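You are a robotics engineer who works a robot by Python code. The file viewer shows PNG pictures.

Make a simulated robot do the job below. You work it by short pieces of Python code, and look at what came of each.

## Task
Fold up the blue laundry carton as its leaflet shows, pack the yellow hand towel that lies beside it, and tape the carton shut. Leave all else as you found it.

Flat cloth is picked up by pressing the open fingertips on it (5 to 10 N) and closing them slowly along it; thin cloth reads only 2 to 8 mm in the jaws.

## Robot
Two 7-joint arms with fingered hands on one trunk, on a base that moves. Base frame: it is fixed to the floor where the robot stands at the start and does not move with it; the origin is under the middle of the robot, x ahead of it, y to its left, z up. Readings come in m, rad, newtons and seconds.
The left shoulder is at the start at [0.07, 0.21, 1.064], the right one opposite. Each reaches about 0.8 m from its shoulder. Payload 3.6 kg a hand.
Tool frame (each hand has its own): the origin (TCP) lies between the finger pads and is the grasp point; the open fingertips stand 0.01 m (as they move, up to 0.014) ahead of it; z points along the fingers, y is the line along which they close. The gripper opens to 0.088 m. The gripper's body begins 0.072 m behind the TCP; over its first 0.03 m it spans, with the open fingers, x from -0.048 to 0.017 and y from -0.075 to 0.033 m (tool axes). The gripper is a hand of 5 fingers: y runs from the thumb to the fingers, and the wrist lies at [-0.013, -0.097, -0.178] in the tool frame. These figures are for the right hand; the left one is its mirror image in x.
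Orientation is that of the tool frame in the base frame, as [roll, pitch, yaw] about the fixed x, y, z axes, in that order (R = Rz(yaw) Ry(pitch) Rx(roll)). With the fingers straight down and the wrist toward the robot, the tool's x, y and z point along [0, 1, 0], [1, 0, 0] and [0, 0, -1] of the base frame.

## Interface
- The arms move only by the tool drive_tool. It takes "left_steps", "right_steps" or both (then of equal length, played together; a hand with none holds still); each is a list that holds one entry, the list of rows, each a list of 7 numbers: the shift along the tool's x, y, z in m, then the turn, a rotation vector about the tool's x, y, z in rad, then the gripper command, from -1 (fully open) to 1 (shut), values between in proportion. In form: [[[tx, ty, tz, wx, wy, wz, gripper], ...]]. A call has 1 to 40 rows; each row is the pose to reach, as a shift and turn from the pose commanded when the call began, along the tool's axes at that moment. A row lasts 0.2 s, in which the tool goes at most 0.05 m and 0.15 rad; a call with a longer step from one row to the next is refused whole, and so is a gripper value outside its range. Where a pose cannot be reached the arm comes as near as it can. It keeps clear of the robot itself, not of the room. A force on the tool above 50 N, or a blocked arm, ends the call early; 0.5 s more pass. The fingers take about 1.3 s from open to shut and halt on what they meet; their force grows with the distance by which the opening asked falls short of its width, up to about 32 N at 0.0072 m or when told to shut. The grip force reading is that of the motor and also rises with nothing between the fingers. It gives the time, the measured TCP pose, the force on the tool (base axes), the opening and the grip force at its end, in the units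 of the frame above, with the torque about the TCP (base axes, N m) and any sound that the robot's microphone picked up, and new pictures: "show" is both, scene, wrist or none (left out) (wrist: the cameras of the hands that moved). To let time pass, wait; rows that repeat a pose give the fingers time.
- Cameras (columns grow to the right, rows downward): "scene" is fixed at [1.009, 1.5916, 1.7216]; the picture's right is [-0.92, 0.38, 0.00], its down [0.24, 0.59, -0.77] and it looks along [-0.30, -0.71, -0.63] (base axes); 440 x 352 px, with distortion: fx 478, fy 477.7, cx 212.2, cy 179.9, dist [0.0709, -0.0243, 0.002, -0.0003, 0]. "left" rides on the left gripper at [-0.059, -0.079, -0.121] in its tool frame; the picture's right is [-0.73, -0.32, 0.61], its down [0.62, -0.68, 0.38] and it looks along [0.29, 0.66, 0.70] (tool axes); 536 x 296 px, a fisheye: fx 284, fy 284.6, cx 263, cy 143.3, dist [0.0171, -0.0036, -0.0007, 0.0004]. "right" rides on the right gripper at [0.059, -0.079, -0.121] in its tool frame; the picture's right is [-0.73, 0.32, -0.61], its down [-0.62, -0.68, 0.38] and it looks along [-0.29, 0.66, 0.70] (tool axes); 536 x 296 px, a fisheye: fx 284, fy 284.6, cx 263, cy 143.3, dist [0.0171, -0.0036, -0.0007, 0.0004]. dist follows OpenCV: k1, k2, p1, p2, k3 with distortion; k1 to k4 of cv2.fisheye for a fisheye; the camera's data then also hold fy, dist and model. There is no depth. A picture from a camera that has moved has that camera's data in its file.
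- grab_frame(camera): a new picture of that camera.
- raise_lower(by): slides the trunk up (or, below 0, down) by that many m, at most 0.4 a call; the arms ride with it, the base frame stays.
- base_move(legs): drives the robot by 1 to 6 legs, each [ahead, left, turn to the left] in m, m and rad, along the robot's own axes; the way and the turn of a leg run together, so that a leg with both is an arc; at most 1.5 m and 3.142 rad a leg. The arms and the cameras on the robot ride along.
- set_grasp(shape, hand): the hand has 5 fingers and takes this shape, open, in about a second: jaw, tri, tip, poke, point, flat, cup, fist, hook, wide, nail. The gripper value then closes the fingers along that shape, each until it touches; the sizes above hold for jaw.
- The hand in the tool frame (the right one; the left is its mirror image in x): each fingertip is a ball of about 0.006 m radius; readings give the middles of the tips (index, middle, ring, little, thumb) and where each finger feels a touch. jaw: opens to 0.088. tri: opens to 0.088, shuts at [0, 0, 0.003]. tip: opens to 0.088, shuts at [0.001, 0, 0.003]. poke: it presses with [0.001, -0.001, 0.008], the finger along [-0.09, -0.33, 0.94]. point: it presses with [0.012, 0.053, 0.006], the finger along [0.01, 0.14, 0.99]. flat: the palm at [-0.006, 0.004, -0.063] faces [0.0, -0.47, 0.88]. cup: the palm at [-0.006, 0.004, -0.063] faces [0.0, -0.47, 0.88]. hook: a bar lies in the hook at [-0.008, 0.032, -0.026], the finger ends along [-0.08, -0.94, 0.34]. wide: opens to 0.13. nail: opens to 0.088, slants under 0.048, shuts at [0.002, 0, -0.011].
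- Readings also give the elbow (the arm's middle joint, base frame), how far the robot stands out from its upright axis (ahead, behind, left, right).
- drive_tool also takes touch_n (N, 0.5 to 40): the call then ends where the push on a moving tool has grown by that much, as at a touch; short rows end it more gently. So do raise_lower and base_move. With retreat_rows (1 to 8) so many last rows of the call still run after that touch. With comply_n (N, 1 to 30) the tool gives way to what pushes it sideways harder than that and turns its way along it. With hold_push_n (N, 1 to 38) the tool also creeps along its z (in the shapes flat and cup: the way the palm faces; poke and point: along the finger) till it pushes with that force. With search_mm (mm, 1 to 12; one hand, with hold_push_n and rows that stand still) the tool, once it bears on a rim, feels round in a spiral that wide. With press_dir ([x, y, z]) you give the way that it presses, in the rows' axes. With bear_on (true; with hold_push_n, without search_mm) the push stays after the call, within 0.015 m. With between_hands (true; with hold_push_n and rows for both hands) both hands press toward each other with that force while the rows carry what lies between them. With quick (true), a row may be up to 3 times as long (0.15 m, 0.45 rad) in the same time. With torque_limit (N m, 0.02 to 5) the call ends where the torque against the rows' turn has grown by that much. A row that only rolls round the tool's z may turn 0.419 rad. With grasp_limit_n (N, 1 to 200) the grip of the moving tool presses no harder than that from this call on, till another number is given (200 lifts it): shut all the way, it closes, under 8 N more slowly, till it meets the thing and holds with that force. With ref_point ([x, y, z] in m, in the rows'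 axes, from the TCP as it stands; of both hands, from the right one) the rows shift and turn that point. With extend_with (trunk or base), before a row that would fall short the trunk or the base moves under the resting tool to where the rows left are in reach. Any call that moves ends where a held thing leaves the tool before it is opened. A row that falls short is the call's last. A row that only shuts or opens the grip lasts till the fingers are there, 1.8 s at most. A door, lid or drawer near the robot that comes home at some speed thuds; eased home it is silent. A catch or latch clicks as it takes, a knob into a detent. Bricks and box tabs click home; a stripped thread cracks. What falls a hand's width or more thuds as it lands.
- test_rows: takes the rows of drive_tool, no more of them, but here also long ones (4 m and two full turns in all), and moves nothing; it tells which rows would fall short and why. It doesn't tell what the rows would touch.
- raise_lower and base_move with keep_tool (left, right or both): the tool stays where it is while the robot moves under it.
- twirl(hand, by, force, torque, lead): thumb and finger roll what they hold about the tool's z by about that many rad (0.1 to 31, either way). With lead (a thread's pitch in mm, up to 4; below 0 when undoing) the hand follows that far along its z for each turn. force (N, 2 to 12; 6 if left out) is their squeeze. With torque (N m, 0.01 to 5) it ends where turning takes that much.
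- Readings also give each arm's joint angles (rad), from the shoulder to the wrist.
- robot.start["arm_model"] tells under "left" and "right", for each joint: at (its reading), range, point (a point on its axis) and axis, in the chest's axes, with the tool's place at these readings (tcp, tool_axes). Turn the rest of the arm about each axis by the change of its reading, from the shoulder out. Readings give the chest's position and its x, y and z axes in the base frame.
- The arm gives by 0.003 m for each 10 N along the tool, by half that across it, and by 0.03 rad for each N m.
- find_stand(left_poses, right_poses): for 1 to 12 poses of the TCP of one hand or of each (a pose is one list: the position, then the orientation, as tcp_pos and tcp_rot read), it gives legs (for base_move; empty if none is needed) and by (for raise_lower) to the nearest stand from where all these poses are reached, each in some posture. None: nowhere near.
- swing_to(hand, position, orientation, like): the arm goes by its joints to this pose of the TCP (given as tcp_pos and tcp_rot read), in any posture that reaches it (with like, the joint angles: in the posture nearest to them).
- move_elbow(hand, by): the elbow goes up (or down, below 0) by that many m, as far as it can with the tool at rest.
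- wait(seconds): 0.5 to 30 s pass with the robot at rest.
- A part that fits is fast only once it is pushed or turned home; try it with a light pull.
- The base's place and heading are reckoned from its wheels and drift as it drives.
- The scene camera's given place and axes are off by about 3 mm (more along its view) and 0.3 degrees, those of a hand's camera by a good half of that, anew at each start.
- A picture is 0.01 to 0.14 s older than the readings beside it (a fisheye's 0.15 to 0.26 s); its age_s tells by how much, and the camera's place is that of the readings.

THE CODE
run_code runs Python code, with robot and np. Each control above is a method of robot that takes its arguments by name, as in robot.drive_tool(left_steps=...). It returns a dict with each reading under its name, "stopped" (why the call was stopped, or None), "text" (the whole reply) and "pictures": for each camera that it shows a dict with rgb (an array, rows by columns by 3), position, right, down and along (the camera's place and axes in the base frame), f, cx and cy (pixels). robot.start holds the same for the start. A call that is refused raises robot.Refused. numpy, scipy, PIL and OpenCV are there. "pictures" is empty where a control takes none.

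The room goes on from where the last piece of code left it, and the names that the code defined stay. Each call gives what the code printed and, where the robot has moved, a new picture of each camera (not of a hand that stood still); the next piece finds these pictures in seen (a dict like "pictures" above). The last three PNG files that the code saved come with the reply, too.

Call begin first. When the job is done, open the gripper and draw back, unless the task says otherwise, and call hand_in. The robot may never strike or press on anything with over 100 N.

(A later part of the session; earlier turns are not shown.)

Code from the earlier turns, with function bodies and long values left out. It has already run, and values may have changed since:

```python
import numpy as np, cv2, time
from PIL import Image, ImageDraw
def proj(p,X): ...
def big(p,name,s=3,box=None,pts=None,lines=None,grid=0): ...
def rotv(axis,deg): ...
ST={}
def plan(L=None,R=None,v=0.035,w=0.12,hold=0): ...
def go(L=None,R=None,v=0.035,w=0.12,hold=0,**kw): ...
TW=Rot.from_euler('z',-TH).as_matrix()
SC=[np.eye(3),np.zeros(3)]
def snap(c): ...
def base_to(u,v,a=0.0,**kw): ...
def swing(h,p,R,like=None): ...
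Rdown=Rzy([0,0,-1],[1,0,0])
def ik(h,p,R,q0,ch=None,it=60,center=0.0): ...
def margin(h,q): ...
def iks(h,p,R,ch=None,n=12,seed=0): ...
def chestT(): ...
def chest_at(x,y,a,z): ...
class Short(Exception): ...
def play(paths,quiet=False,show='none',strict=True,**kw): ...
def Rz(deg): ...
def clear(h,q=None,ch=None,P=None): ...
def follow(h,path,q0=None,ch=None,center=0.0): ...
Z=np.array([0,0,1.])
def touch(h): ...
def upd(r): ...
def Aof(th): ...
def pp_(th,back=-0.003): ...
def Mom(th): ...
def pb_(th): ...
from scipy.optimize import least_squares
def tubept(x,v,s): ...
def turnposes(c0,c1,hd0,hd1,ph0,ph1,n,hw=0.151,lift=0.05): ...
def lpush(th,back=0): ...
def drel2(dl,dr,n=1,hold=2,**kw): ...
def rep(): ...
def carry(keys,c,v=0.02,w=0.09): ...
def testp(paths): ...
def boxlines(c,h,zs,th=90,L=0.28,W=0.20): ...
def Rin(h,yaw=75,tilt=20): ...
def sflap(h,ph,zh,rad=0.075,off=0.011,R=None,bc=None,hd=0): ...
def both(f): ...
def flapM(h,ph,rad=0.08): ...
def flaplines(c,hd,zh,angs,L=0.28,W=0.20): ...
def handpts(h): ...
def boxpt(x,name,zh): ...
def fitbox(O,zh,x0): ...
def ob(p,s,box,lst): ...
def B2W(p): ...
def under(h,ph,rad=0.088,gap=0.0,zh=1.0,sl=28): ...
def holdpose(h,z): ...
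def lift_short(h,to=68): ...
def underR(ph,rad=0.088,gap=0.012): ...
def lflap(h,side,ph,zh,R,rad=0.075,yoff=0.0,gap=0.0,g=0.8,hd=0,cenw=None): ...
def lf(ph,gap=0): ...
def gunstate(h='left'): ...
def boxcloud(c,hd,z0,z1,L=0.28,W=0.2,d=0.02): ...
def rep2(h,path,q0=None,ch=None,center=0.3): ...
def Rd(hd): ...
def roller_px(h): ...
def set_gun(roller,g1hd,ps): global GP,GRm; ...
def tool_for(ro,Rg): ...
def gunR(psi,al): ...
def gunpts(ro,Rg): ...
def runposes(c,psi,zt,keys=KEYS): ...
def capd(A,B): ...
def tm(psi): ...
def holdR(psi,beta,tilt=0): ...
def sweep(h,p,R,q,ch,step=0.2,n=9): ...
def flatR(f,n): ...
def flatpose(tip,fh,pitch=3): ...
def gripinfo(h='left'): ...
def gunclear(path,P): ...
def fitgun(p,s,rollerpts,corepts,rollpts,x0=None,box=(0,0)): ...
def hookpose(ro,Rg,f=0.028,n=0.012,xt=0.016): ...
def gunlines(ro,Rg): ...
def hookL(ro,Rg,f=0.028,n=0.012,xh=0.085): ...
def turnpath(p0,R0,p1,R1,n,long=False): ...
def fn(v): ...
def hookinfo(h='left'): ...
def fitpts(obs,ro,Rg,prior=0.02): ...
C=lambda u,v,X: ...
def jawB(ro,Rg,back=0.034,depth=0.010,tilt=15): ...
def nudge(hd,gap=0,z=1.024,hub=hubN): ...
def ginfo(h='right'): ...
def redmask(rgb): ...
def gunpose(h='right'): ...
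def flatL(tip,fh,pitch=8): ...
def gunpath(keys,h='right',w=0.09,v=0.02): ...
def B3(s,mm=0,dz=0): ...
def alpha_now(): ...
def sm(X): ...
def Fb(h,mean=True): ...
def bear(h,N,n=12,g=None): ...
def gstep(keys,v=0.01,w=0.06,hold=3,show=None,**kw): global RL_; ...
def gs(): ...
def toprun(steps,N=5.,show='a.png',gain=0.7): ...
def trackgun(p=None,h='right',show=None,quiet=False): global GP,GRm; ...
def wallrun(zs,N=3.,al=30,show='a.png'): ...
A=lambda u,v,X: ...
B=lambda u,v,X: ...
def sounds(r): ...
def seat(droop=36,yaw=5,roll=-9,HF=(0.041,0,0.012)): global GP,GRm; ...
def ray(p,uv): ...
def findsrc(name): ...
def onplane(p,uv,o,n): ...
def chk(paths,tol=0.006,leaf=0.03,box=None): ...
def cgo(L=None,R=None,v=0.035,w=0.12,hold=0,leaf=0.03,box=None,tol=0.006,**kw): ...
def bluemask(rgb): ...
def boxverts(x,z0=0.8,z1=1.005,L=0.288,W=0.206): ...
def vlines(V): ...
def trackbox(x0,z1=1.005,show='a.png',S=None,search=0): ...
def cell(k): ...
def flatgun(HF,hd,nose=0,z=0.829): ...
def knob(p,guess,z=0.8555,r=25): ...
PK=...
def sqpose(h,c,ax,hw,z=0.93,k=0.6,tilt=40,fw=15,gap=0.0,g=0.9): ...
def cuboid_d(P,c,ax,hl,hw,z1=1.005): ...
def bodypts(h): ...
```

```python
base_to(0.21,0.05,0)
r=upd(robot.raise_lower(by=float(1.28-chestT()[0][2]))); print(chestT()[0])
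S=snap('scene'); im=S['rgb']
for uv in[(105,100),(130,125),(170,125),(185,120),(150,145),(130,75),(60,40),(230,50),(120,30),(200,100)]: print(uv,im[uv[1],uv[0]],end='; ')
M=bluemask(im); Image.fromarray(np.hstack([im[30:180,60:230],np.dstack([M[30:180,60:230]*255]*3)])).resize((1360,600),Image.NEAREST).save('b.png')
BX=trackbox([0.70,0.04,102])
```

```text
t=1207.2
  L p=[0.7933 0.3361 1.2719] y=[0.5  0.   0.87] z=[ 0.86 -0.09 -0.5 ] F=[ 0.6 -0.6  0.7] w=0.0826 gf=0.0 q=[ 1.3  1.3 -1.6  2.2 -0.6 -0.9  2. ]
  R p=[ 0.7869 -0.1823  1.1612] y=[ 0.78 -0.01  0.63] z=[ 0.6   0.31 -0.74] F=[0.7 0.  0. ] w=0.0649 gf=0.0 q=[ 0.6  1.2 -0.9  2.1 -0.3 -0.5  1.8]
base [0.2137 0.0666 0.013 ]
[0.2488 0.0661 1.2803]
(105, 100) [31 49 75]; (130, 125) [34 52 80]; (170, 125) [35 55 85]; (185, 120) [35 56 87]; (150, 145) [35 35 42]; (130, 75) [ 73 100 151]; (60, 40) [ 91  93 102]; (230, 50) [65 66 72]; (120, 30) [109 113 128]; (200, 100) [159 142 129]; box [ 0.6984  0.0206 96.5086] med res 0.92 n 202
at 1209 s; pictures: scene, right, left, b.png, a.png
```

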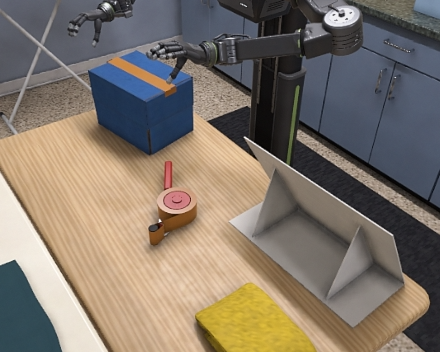

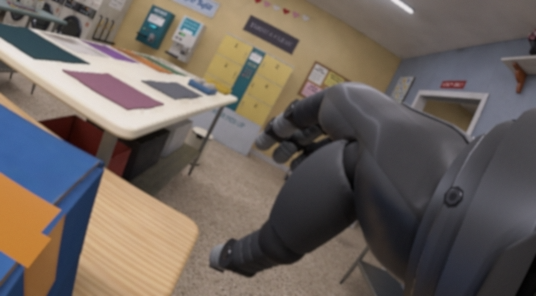

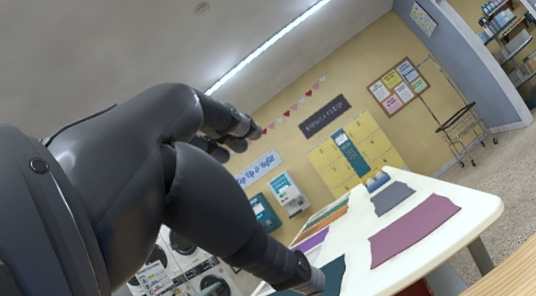

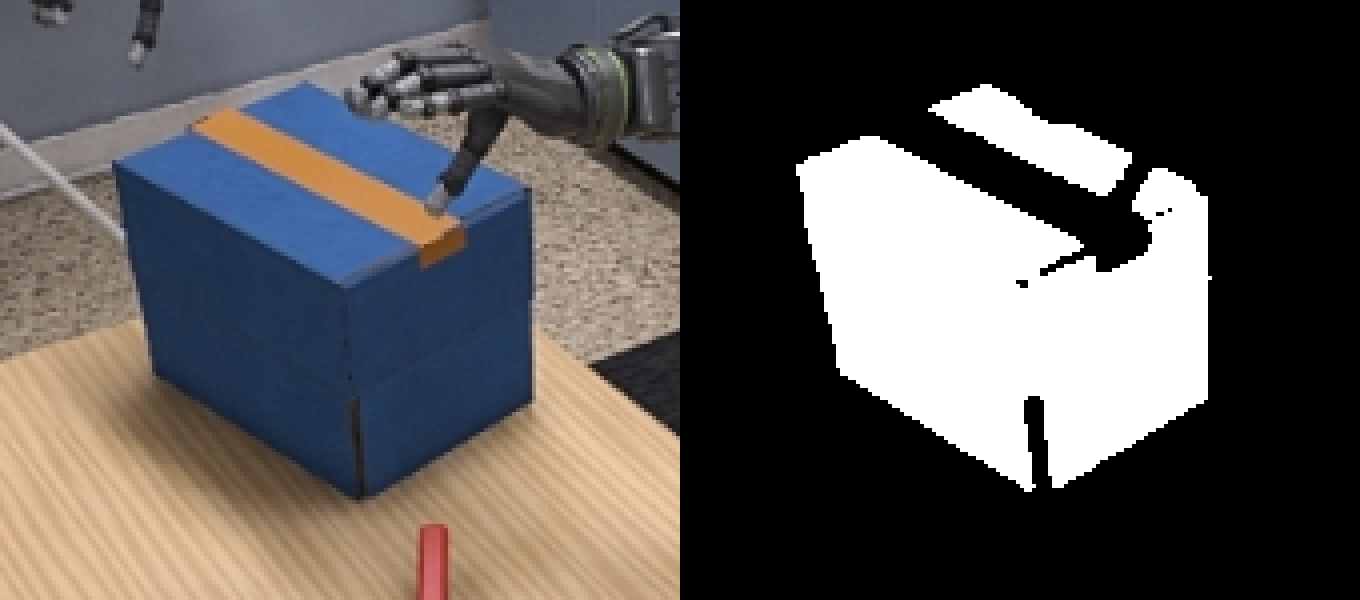

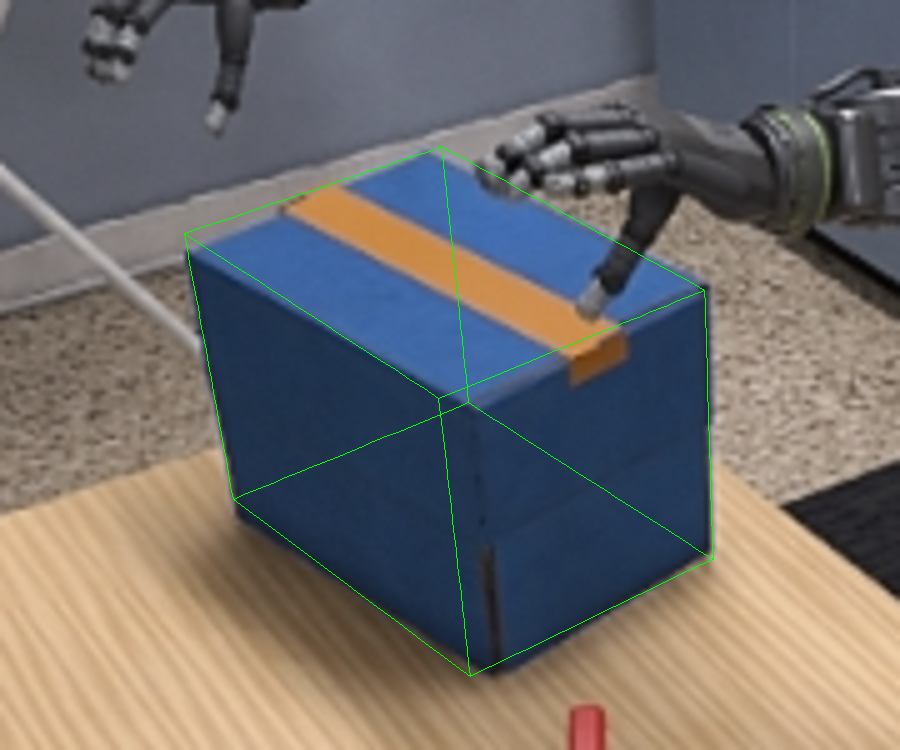

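```python
def trackbox(x0,z1=1.005,show='a.png',S=None,search=0,L=0.288,W=0.206):
    S=snap('scene') if S is None else S
    up=cv2.resize(S['rgb'],None,fx=3,fy=3,interpolation=cv2.INTER_CUBIC); M=cv2.morphologyEx(bluemask(up),cv2.MORPH_OPEN,np.ones((5,5),np.uint8))
    n,lab,st,cen=cv2.connectedComponentsWithStats(M); c=proj(S,np.array([x0[0],x0[1],0.9]))
    keep=[i for i in range(1,n) if st[i,4]>800 and np.linalg.norm((cen[i]-1)/3-c)<70]; M=np.isin(lab,keep).astype(np.uint8)
    C=np.vstack([k[:,0] for k in cv2.findContours(M,cv2.RETR_EXTERNAL,cv2.CHAIN_APPROX_NONE)[0]]); H=cv2.convexHull(C)
    C=np.array([p for p in C[::4] if cv2.pointPolygonTest(H,(float(p[0]),float(p[1])),True)<3],float); C=(C+0.5)/3-0.5
    def res(x):
        P=proj(S,boxverts(x,z1=z1,L=L,W=W)); Hh=cv2.convexHull(P.astype(np.float32),returnPoints=False)[:,0]; P=P[Hh]; E=np.roll(P,-1,0)-P; N=np.c_[E[:,1],-E[:,0]]; N/=np.linalg.norm(N,axis=1)[:,None]
        N*=np.sign(((P-P.mean(0))*N).sum(1))[:,None]
        return ((C[:,None]-P[None])*N[None]).sum(2).max(1)+x[3]
    fs=[least_squares(res,np.r_[np.array(x0[:3],float)+[0,0,d],1.2],loss='cauchy',f_scale=0.5,x_scale=[0.003,0.003,1,0.5]) for d in np.arange(-search,search+1,10)]
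    f=min(fs,key=lambda f:f.cost); print('box',f.x.round(4),'med res %.2f n %d'%(np.median(np.abs(f.fun)),len(C)))
    if show:
        u,v=proj(S,np.array([f.x[0],f.x[1],0.9])).astype(int); big(S,show,5,box=(max(0,u-90),max(0,v-80),u+90,v+70),lines=vlines(boxverts(f.x,z1=z1,L=L,W=W)))
    return f.x[:3]
BX=trackbox([0.70,0.04,102],S=S,search=10)
pr=snap('right'); big(pr,'b.png',2,lines=vlines(boxverts(BX)))
```

```text
box [ 0.6989  0.0242 99.8458  1.4898] med res 0.41 n 204
at 1209 s; pictures: a.png, b.png
```

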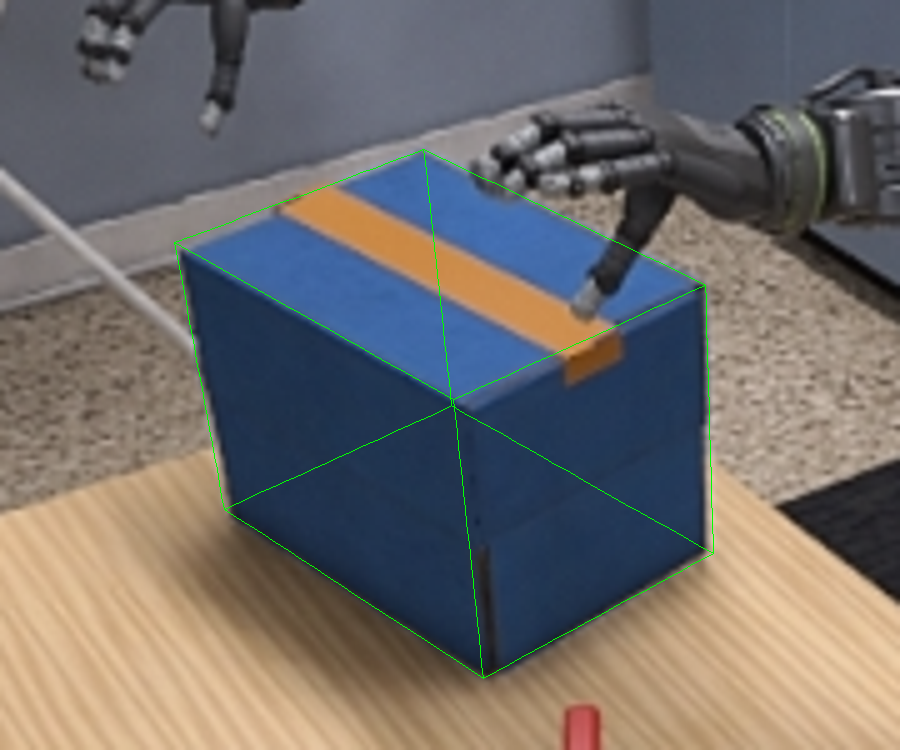

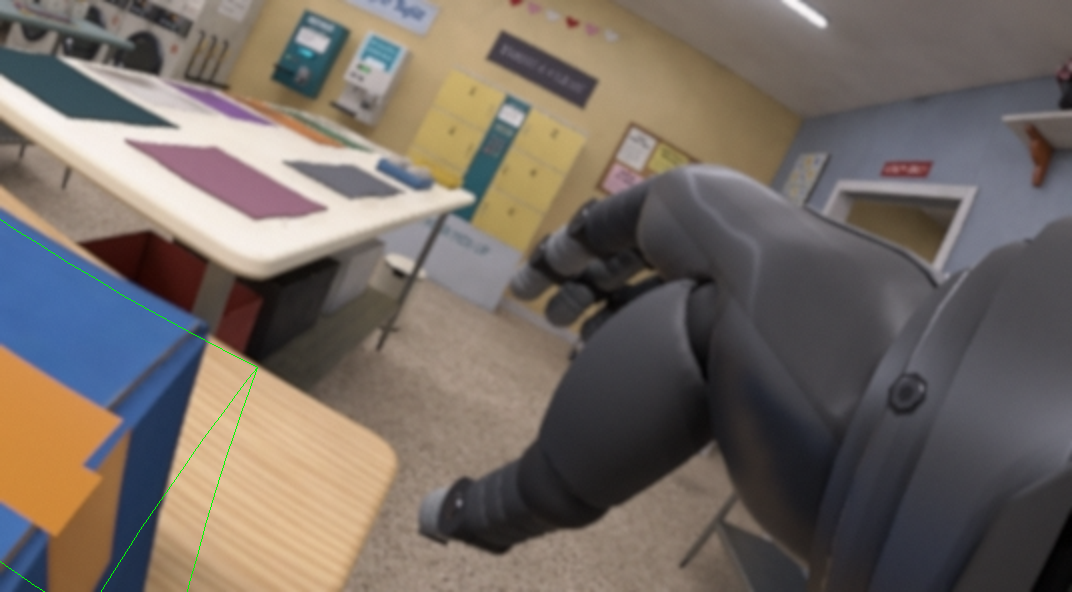

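```python
SC[1]=np.array([0.002,0.020,0]); BX=np.array([0.705,0.048,102.])
SQ=dict(z=0.96,k=0.4,tilt=50,fw=28)
def sqW(h,gap,dz=0,ax=None,hw=0.144,c=None):
    p,R,g=sqpose(h,BX[:2] if c is None else c,BX[2] if ax is None else ax,hw,gap=gap,**SQ); return p+dz*Z,R,g
cgo(L=[sqW('left',0.06,0.10),sqW('left',0.03)],R=[sqW('right',0.06,0.10),sqW('right',0.03)])
V=vlines(boxverts(BX)); Image.fromarray(np.vstack([np.array(big(snap(h),None,2,lines=V)) for h in('left','right')])).save('a.png')
```

```text
left err 0.000 0.000 marg 0.30 leaf 0.161 box 0.032 qend [ 0.26  1.16 -0.84  1.93 -0.32  0.33  1.2 ]
right err 0.000 0.000 marg 0.48 leaf 0.694 box 0.027 qend [ 0.7   1.06 -1.12  1.48 -0.31  0.73  1.26]
t=1211.2
  L p=[0.7007 0.2876 1.094 ] y=[ 0.52 -0.45  0.73] z=[ 0.57 -0.45 -0.68] F=[-0.2 -0.5  0.6] w=0.0241 gf=11.2 q=[ 1.2  1.5 -1.7  2.2 -1.8 -0.3  3. ]
  R p=[ 0.7566 -0.1701  1.059 ] y=[0.47 0.59 0.66] z=[ 0.35  0.56 -0.75] F=[0.1 0.2 0.7] w=0.0176 gf=0.1 q=[ 0.6  1.2 -0.8  1.7 -0.5  0.5  1.6]
  left hand out of reach, approached as far as the arm can: row 7 (row 7: joint 7 at its end (1 is at the shoulder); short by 0.02 m and 0.105 rad)
Traceback (most recent call last):
  File "code230", line 5, in <module>
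    cgo(L=[sqW('left',0.06,0.10),sqW('left',0.03)],R=[sqW('right',0.06,0.10),sqW('right',0.03)])
    ~~~^^^^^^^^^^^^^^^^^^^^^^^^^^^^^^^^^^^^^^^^^^^^^^^^^^^^^^^^^^^^^^^^^^^^^^^^^^^^^^^^^^^^^^^^^
  File "code209", line 9, in cgo
    def cgo(L=None,R=None,v=0.035,w=0.12,hold=0,leaf=0.03,box=None,tol=0.006,**kw): return play(chk(plan(L,R,v,w,hold),tol,leaf,box),**kw)
                                                                                           ~~~~^^^^^^^^^^^^^^^^^^^^^^^^^^^^^^^^^^^^^^^^^^^
Short: fell short or stopped
at 1211 s; pictures: scene, right, left
```

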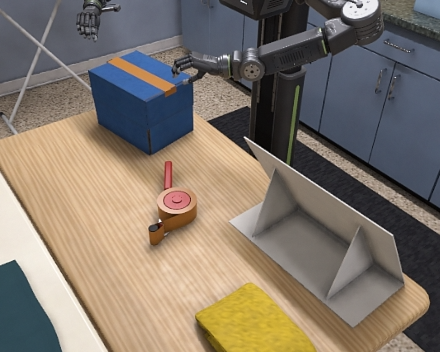

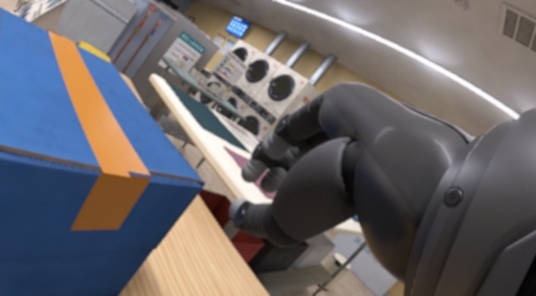

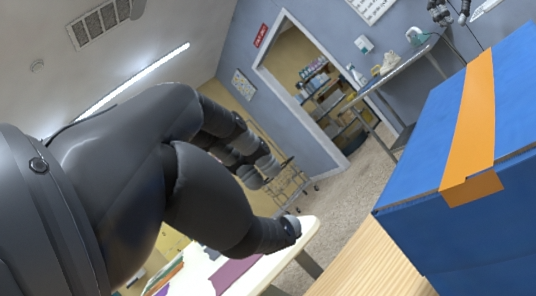

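```python
p,R,_=sqW('left',0.10,0.14); q=ik('left',p,R,np.array([0.26,1.16,-0.84,1.93,-0.32,0.33,1.2]),None,60,0.5)[0]; print(q.round(2))
swing('left',p,R,like=q)
pl=plan(L=[sqW('left',0.06,0.06),sqW('left',0.03)],R=[sqW('right',0.05,0.05),sqW('right',0.03)]); chk(pl)
if testp(pl): play(pl)
V=vlines(boxverts(BX)); Image.fromarray(np.vstack([np.array(big(snap(h),None,2,lines=V)) for h in('left','right')])).save('a.png')
```

```text
[ 0.22  1.62 -0.64  2.12  0.11  0.45  1.14]
t=1213.5
  L p=[0.6461 0.3003 1.1006] y=[ 0.41 -0.65  0.64] z=[ 0.34 -0.54 -0.77] F=[ 0.7 -0.3 -0.7] w=0.0213 gf=0.1 q=[ 1.   1.6 -1.4  2.1 -0.   0.5  1.2]
left err 0.000 0.000 marg 0.41 leaf 0.159 box 0.032 qend [ 0.44  1.19 -1.09  1.9   0.03  0.32  0.88]
right err 0.000 0.000 marg 0.63 leaf 0.694 box 0.027 qend [ 0.63  1.02 -1.05  1.44 -0.37  0.76  1.28]
5 rows: every row is in reach
t=1215.8
  L p=[0.668  0.2322 0.9621] y=[ 0.41 -0.64  0.64] z=[ 0.35 -0.54 -0.76] F=[ 0.1  0.7 -0.1] w=0.0046 gf=0.0 q=[ 0.6  1.2 -1.3  1.9  0.3  0.3  0.7]
  R p=[ 0.741  -0.138   0.9604] y=[0.3  0.71 0.64] z=[ 0.25  0.59 -0.77] F=[ 0.1 -0.  -0.1] w=0.0040 gf=0.1 q=[ 0.5  1.  -0.9  1.4 -0.5  0.8  1.4]
at 1216 s; pictures: scene, right, left, a.png
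```

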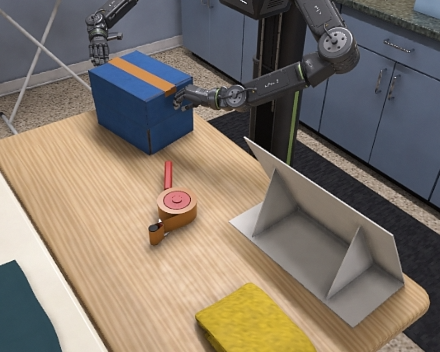

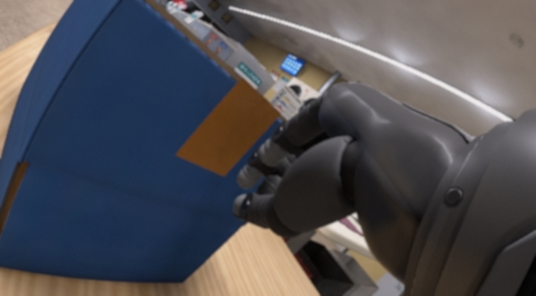

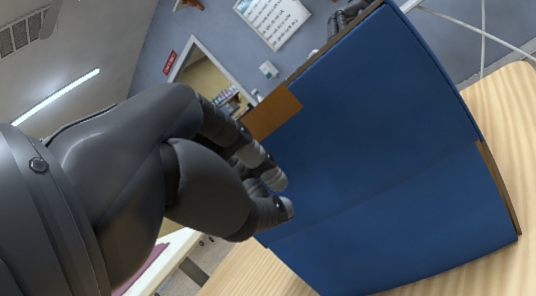

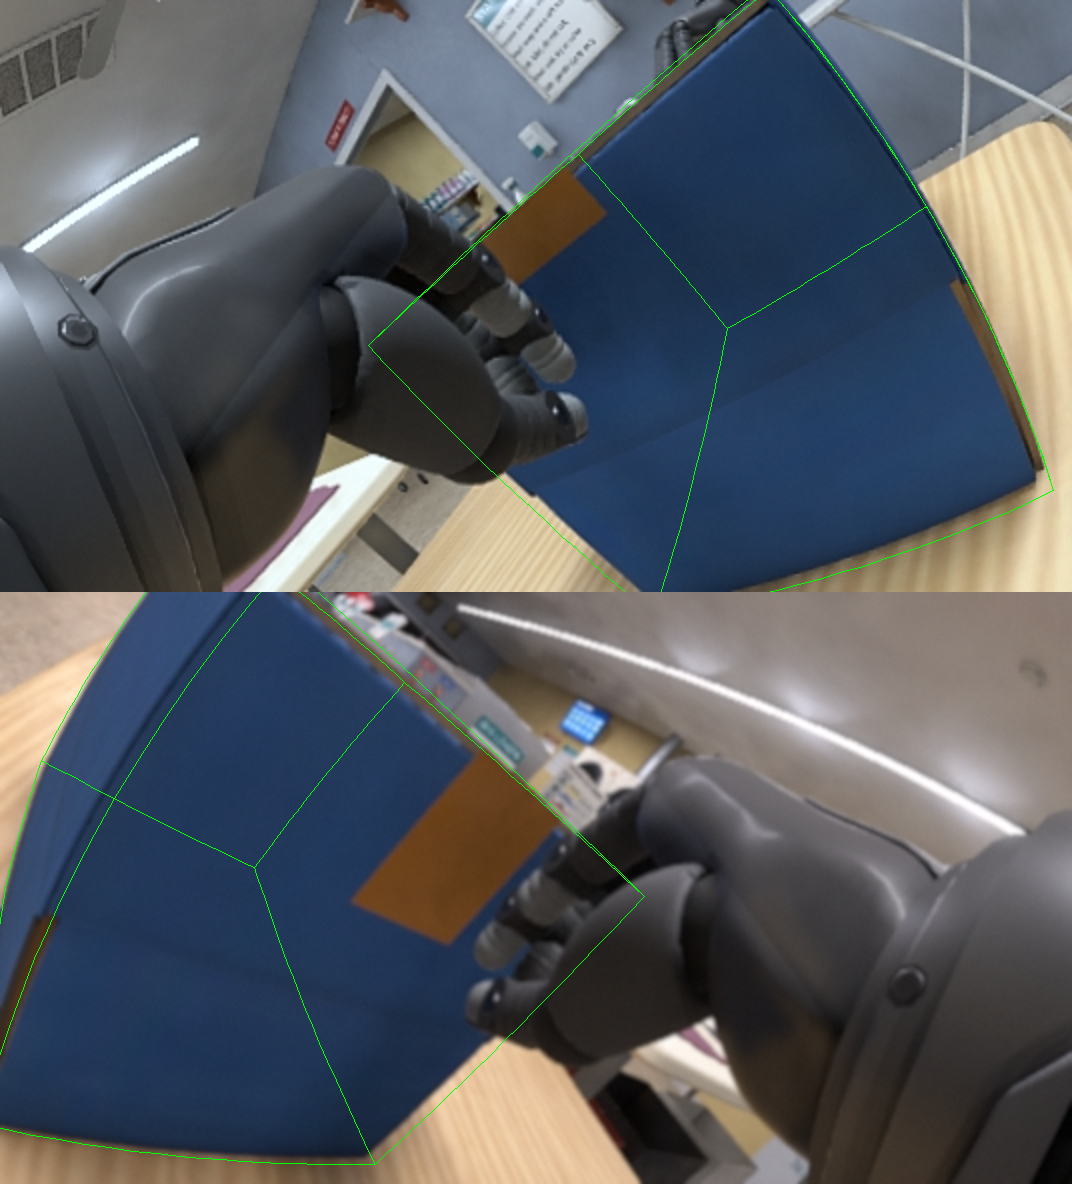

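```python
def sqF(ax):
    u=tm(ax)[0]; return (TW@np.array(ST['left_mean force'])-TW@np.array(ST['right_mean force']))@u/2
def sqturn(ax1,hw,c1=None,N=4,g0=0.008):
    ax0=AX; c0=BX[:2].copy(); c1=c0 if c1 is None else np.array(c1)
    go(L=[sqW('left',g0,0,ax0,hw)],R=[sqW('right',g0,0,ax0,hw)],v=0.006,hold=2,quiet=True); gap=g0
    while sqF(ax0)<2.5 and gap>-0.012:
        gap-=0.002; go(L=[sqW('left',gap,0,ax0,hw)],R=[sqW('right',gap,0,ax0,hw)],hold=3,quiet=True)
    print('gap',round(gap,4),'F',sqF(ax0).round(1),[x for x in touch('left') if x],[x for x in touch('right') if x])
    n=int(abs(ax1-ax0)/2.5)+1
    paths={h:[sqW(h,gap,0,ax0+(ax1-ax0)*i/n,hw,c0+(c1-c0)*i/n) for i in range(1,n+1)] for h in('left','right')}
    for h in paths: paths[h]+=[paths[h][-1]]*2
    if not testp(paths): return
    play(paths,hold_push_n=N,between_hands=True,quiet=True); print('F',sqF(ax1).round(1),[x for x in touch('left') if x],[x for x in touch('right') if x])
    BX[:2]=c1; BX[2]+=ax1-ax0; return True
AX=102.
if sqturn(45,0.144,(0.70,0.06)): AX=45
trackbox(BX,search=10)
```

```text
gap -0.002 F 3.7 [[0.669, 0.186, 0.965], [0.687, 0.19, 0.978]] [[0.733, -0.093, 0.966]]
25 rows: every row is in reach
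F 6.1 [[0.804, 0.161, 0.965]] [[0.605, -0.048, 0.975]]
box [ 0.7019  0.0687 41.1365  1.3271] med res 0.33 n 166
at 1228 s; pictures: scene, right, left, a.png
```

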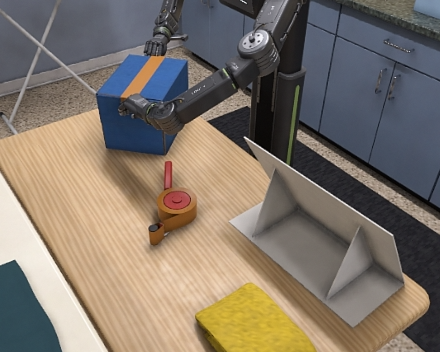

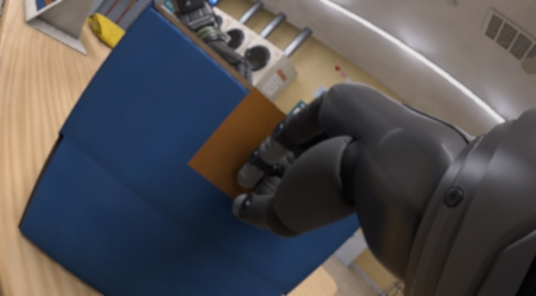

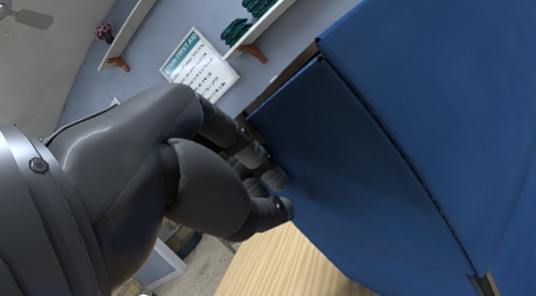

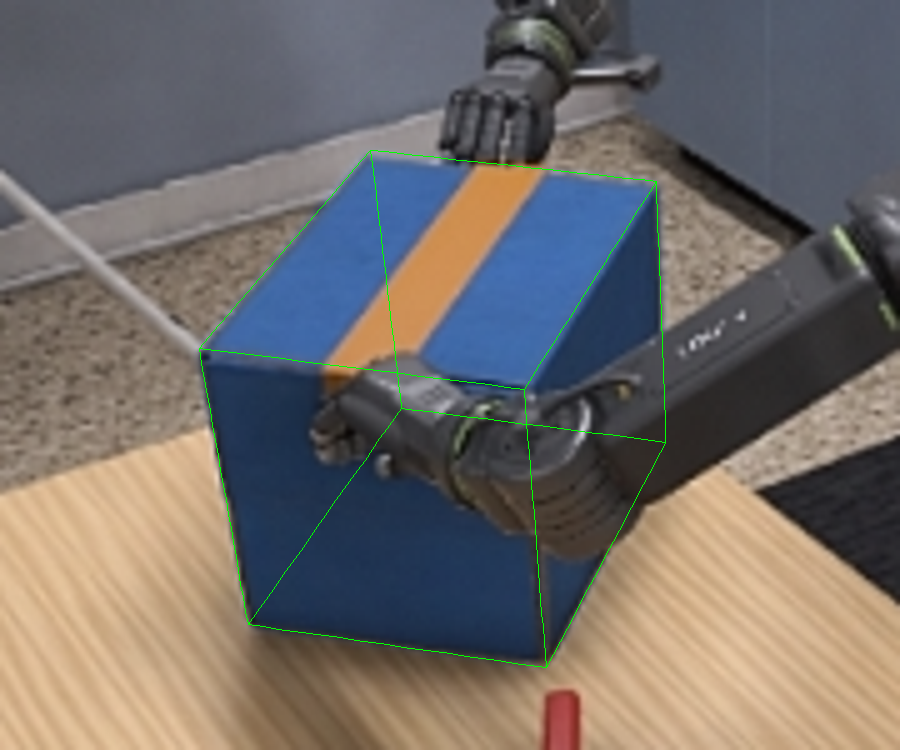

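```python
def sqrelease(hw):
    go(L=[sqW('left',0.025,0,AX,hw)],R=[sqW('right',0.025,0,AX,hw)],v=0.008,quiet=True)
    go(L=[sqW('left',0.03,0.10,AX,hw)],R=[sqW('right',0.03,0.10,AX,hw)],v=0.025,quiet=True)
def sqapproach(ax,hw):
    global AX
    AX=ax; pl=plan(L=[sqW('left',0.03,0.10,AX,hw),sqW('left',0.025,0,AX,hw)],R=[sqW('right',0.03,0.10,AX,hw),sqW('right',0.025,0,AX,hw)],v=0.025)
    if testp(pl): play(pl,quiet=True)
    else: raise Short('reach')
    V=vlines(boxverts(BX,z1=ZB)); Image.fromarray(np.vstack([np.array(big(snap(h),None,2,lines=V)) for h in('left','right')])).save('b.png')
ZB=1.005
sqrelease(0.144)
x=trackbox(BX); BX[2]=43.
sqapproach(133,0.103)
```

```text
t=1230.8
  L p=[0.8285 0.193  1.0412] y=[ 0.13 -0.75  0.64] z=[ 0.11 -0.63 -0.77] F=[-0.4 -0.5  0.5] w=0.0046 gf=0.1 q=[ 1.3  0.7 -1.7  1.  -0.1  1.   1.3]
  R p=[ 0.5671 -0.0701  1.0363] y=[0.56 0.53 0.64] z=[ 0.46  0.44 -0.77] F=[-0.  -0.1  0.2] w=0.0053 gf=0.0 q=[-0.6  1.2 -0.2  2.5 -0.4 -0.2  1.1]
  right hand out of reach, approached as far as the arm can: row 4 (row 4: joint 4 at its end (1 is at the shoulder); short by 0.004 m and 0.0 rad)
Traceback (most recent call last):
  File "code233", line 11, in <module>
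    sqrelease(0.144)
    ~~~~~~~~~^^^^^^^
  File "code233", line 3, in sqrelease
    go(L=[sqW('left',0.03,0.10,AX,hw)],R=[sqW('right',0.03,0.10,AX,hw)],v=0.025,quiet=True)
    ~~^^^^^^^^^^^^^^^^^^^^^^^^^^^^^^^^^^^^^^^^^^^^^^^^^^^^^^^^^^^^^^^^^^^^^^^^^^^^^^^^^^^^^
Short: fell short or stopped
at 1231 s; pictures: scene, right, left
```

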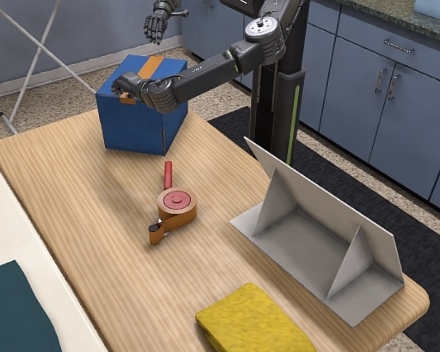

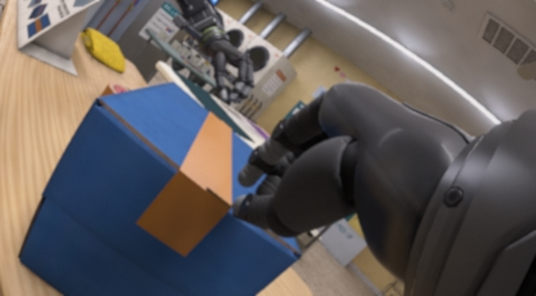

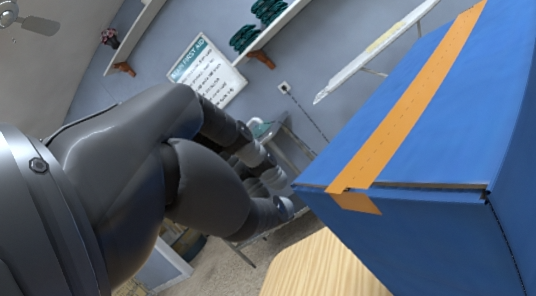

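```python
def sqrelease(hw):
    go(L=[sqW('left',0.02,0,AX,hw)],R=[sqW('right',0.02,0,AX,hw)],v=0.008,quiet=True)
    go(L=[sqW('left',0.02,0.075,AX,hw)],R=[sqW('right',0.02,0.075,AX,hw)],v=0.025,quiet=True)
def sqapproach(ax,hw):
    global AX
    AX=ax; pl=plan(L=[sqW('left',0.025,0.085,AX,hw),sqW('left',0.022,0,AX,hw)],R=[sqW('right',0.025,0.085,AX,hw),sqW('right',0.022,0,AX,hw)],v=0.025)
    if testp(pl): play(pl,quiet=True)
    else: raise Short('reach')
    V=vlines(boxverts(BX,z1=ZB)); Image.fromarray(np.vstack([np.array(big(snap(h),None,2,lines=V)) for h in('left','right')])).save('b.png')
x=trackbox(BX); BX[2]=43.
sqapproach(133,0.103)
```

```text
box [ 0.7048  0.0677 41.6442  1.4715] med res 0.25 n 185
14 rows: every row is in reach
at 1234 s; pictures: scene, right, left, a.png, b.png
```

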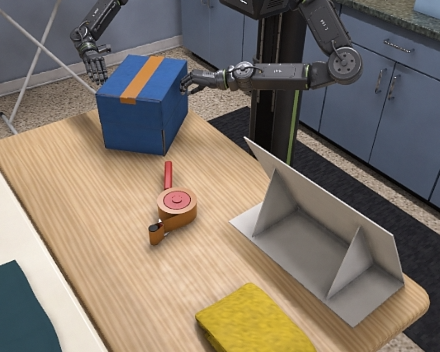

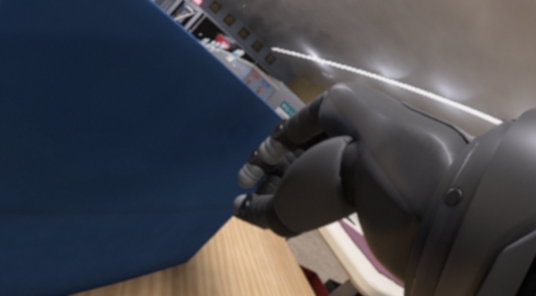

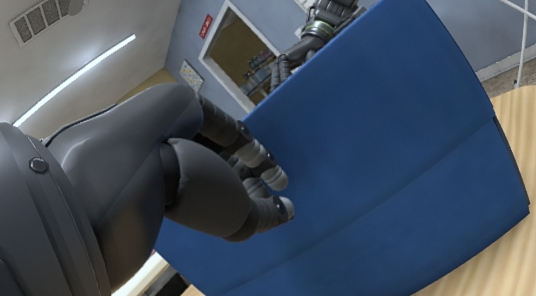

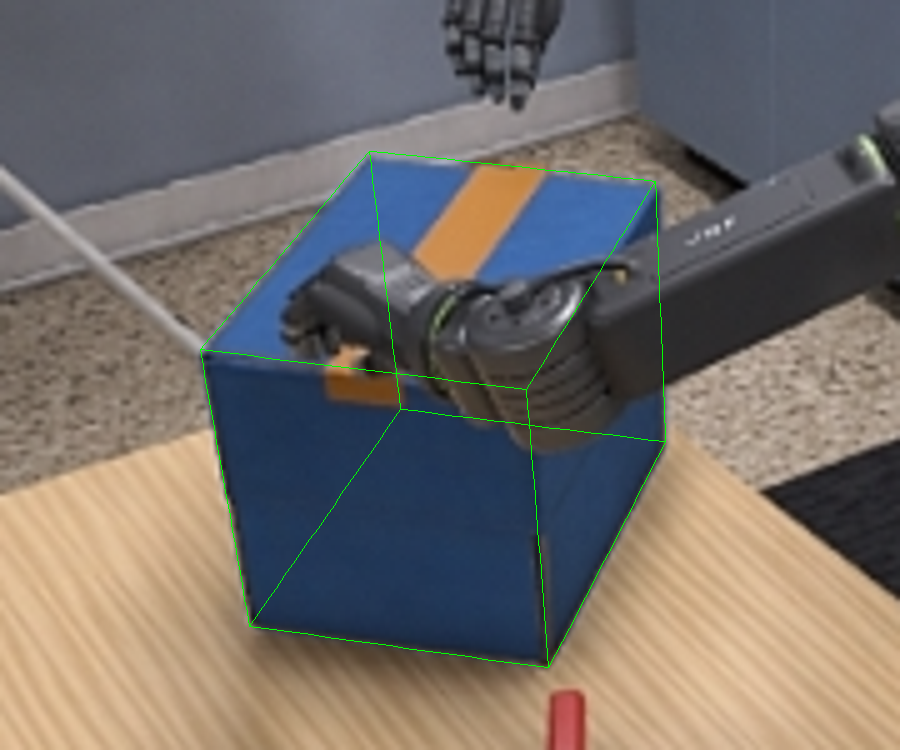

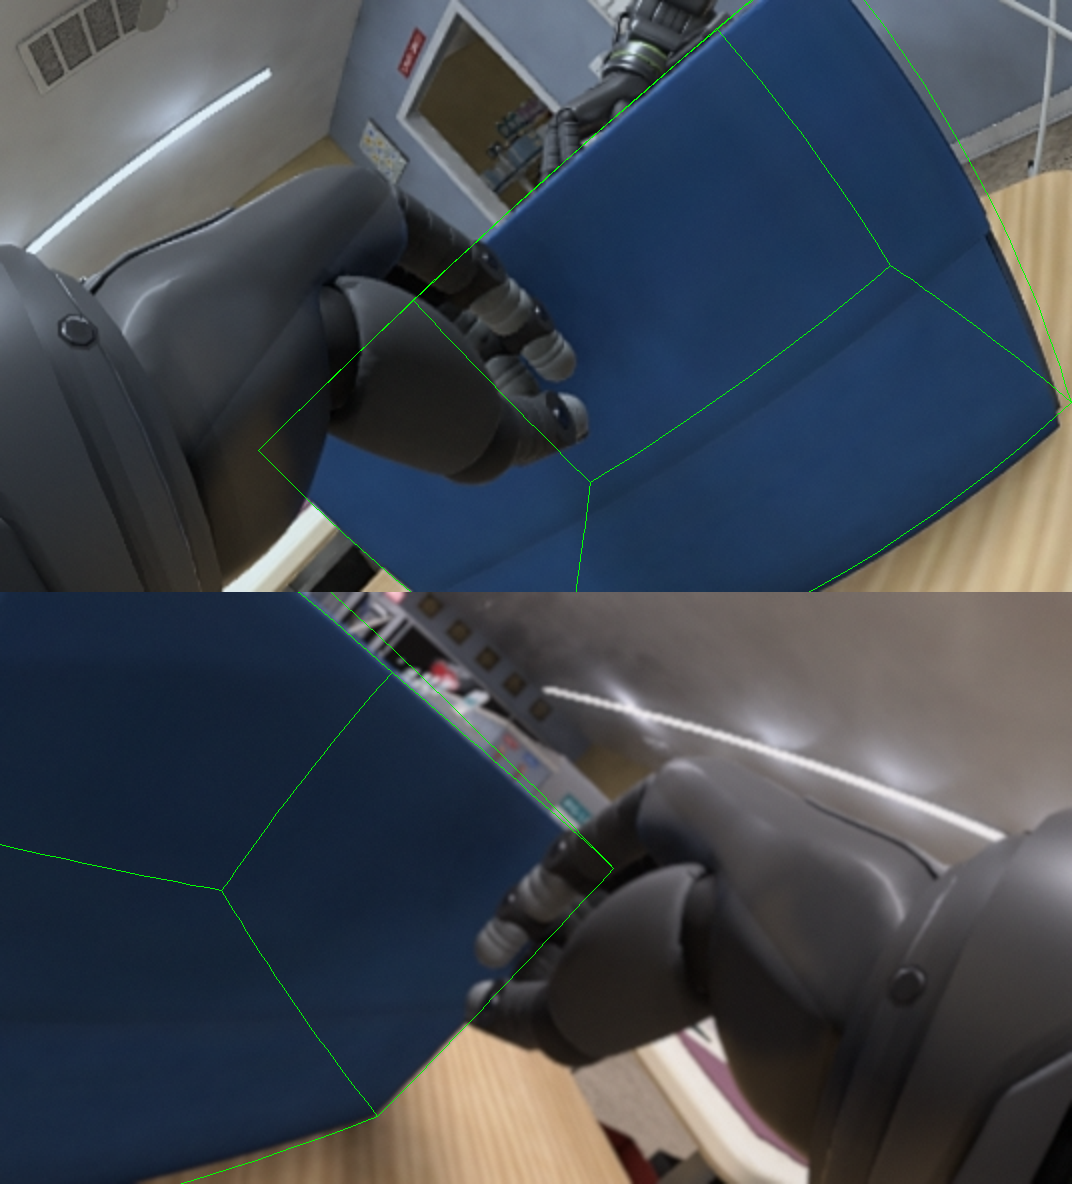

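```python
if sqturn(45,0.103,(0.70,0.06),g0=0.012):
    AX=45; sqrelease(0.103)
    x=trackbox(BX,search=10)
```

```text
gap 0.0 F 4.7 [[0.636, 0.14, 0.978]] [[0.77, -0.019, 0.975]]
38 rows: every row is in reach
F 6.6 [[0.775, 0.138, 0.975]] [[0.634, -0.019, 0.977]]
box [  0.7061   0.0693 -53.2889   1.1175] med res 0.22 n 204
at 1252 s; pictures: scene, right, left, a.png
```

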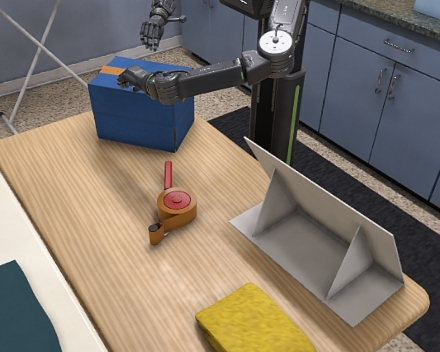

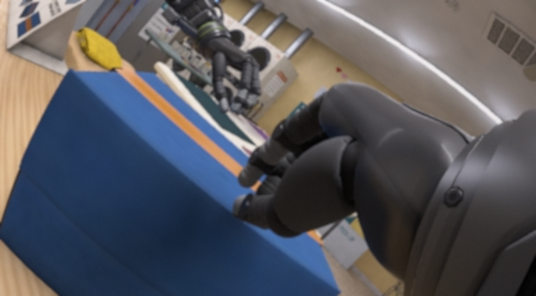

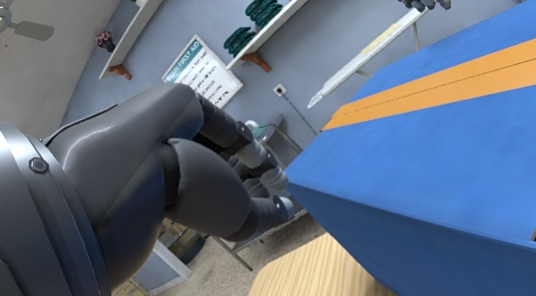

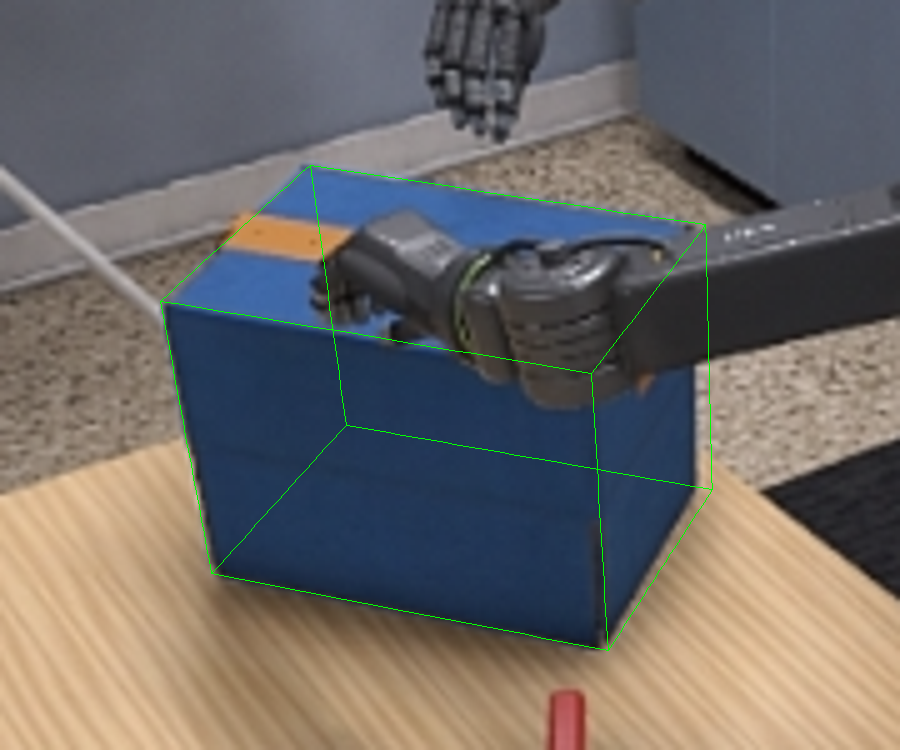

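```python
BX[:]=[0.702,0.062,130.]
sqapproach(130,0.144)
if sqturn(99,0.144,(0.72,0.06),g0=0.012):
    AX=99
    go(L=[sqW('left',0.03,0,AX)],R=[sqW('right',0.03,0,AX)],v=0.008,quiet=True)
    go(L=[sqW('left',0.06,0.12,AX)],R=[sqW('right',0.06,0.12,AX)],quiet=True)
    x=trackbox(BX,search=10); pl=snap('left'); pr=snap('right')
    V=vlines(boxverts(BX)); Image.fromarray(np.vstack([np.array(big(p,None,2,lines=V)) for p in(pl,pr)])).save('b.png')
```

```text
13 rows: every row is in reach
gap 0.0 F 4.1 [[0.618, 0.177, 0.978]] [[0.796, -0.048, 0.965]]
15 rows: every row is in reach
F 4.0 [[0.692, 0.201, 0.962], [0.709, 0.203, 0.977]] [[0.74, -0.081, 0.964]]
box [ 0.724   0.0654 93.4605  1.3349] med res 0.32 n 201
at 1270 s; pictures: scene, right, left, a.png, b.png
```

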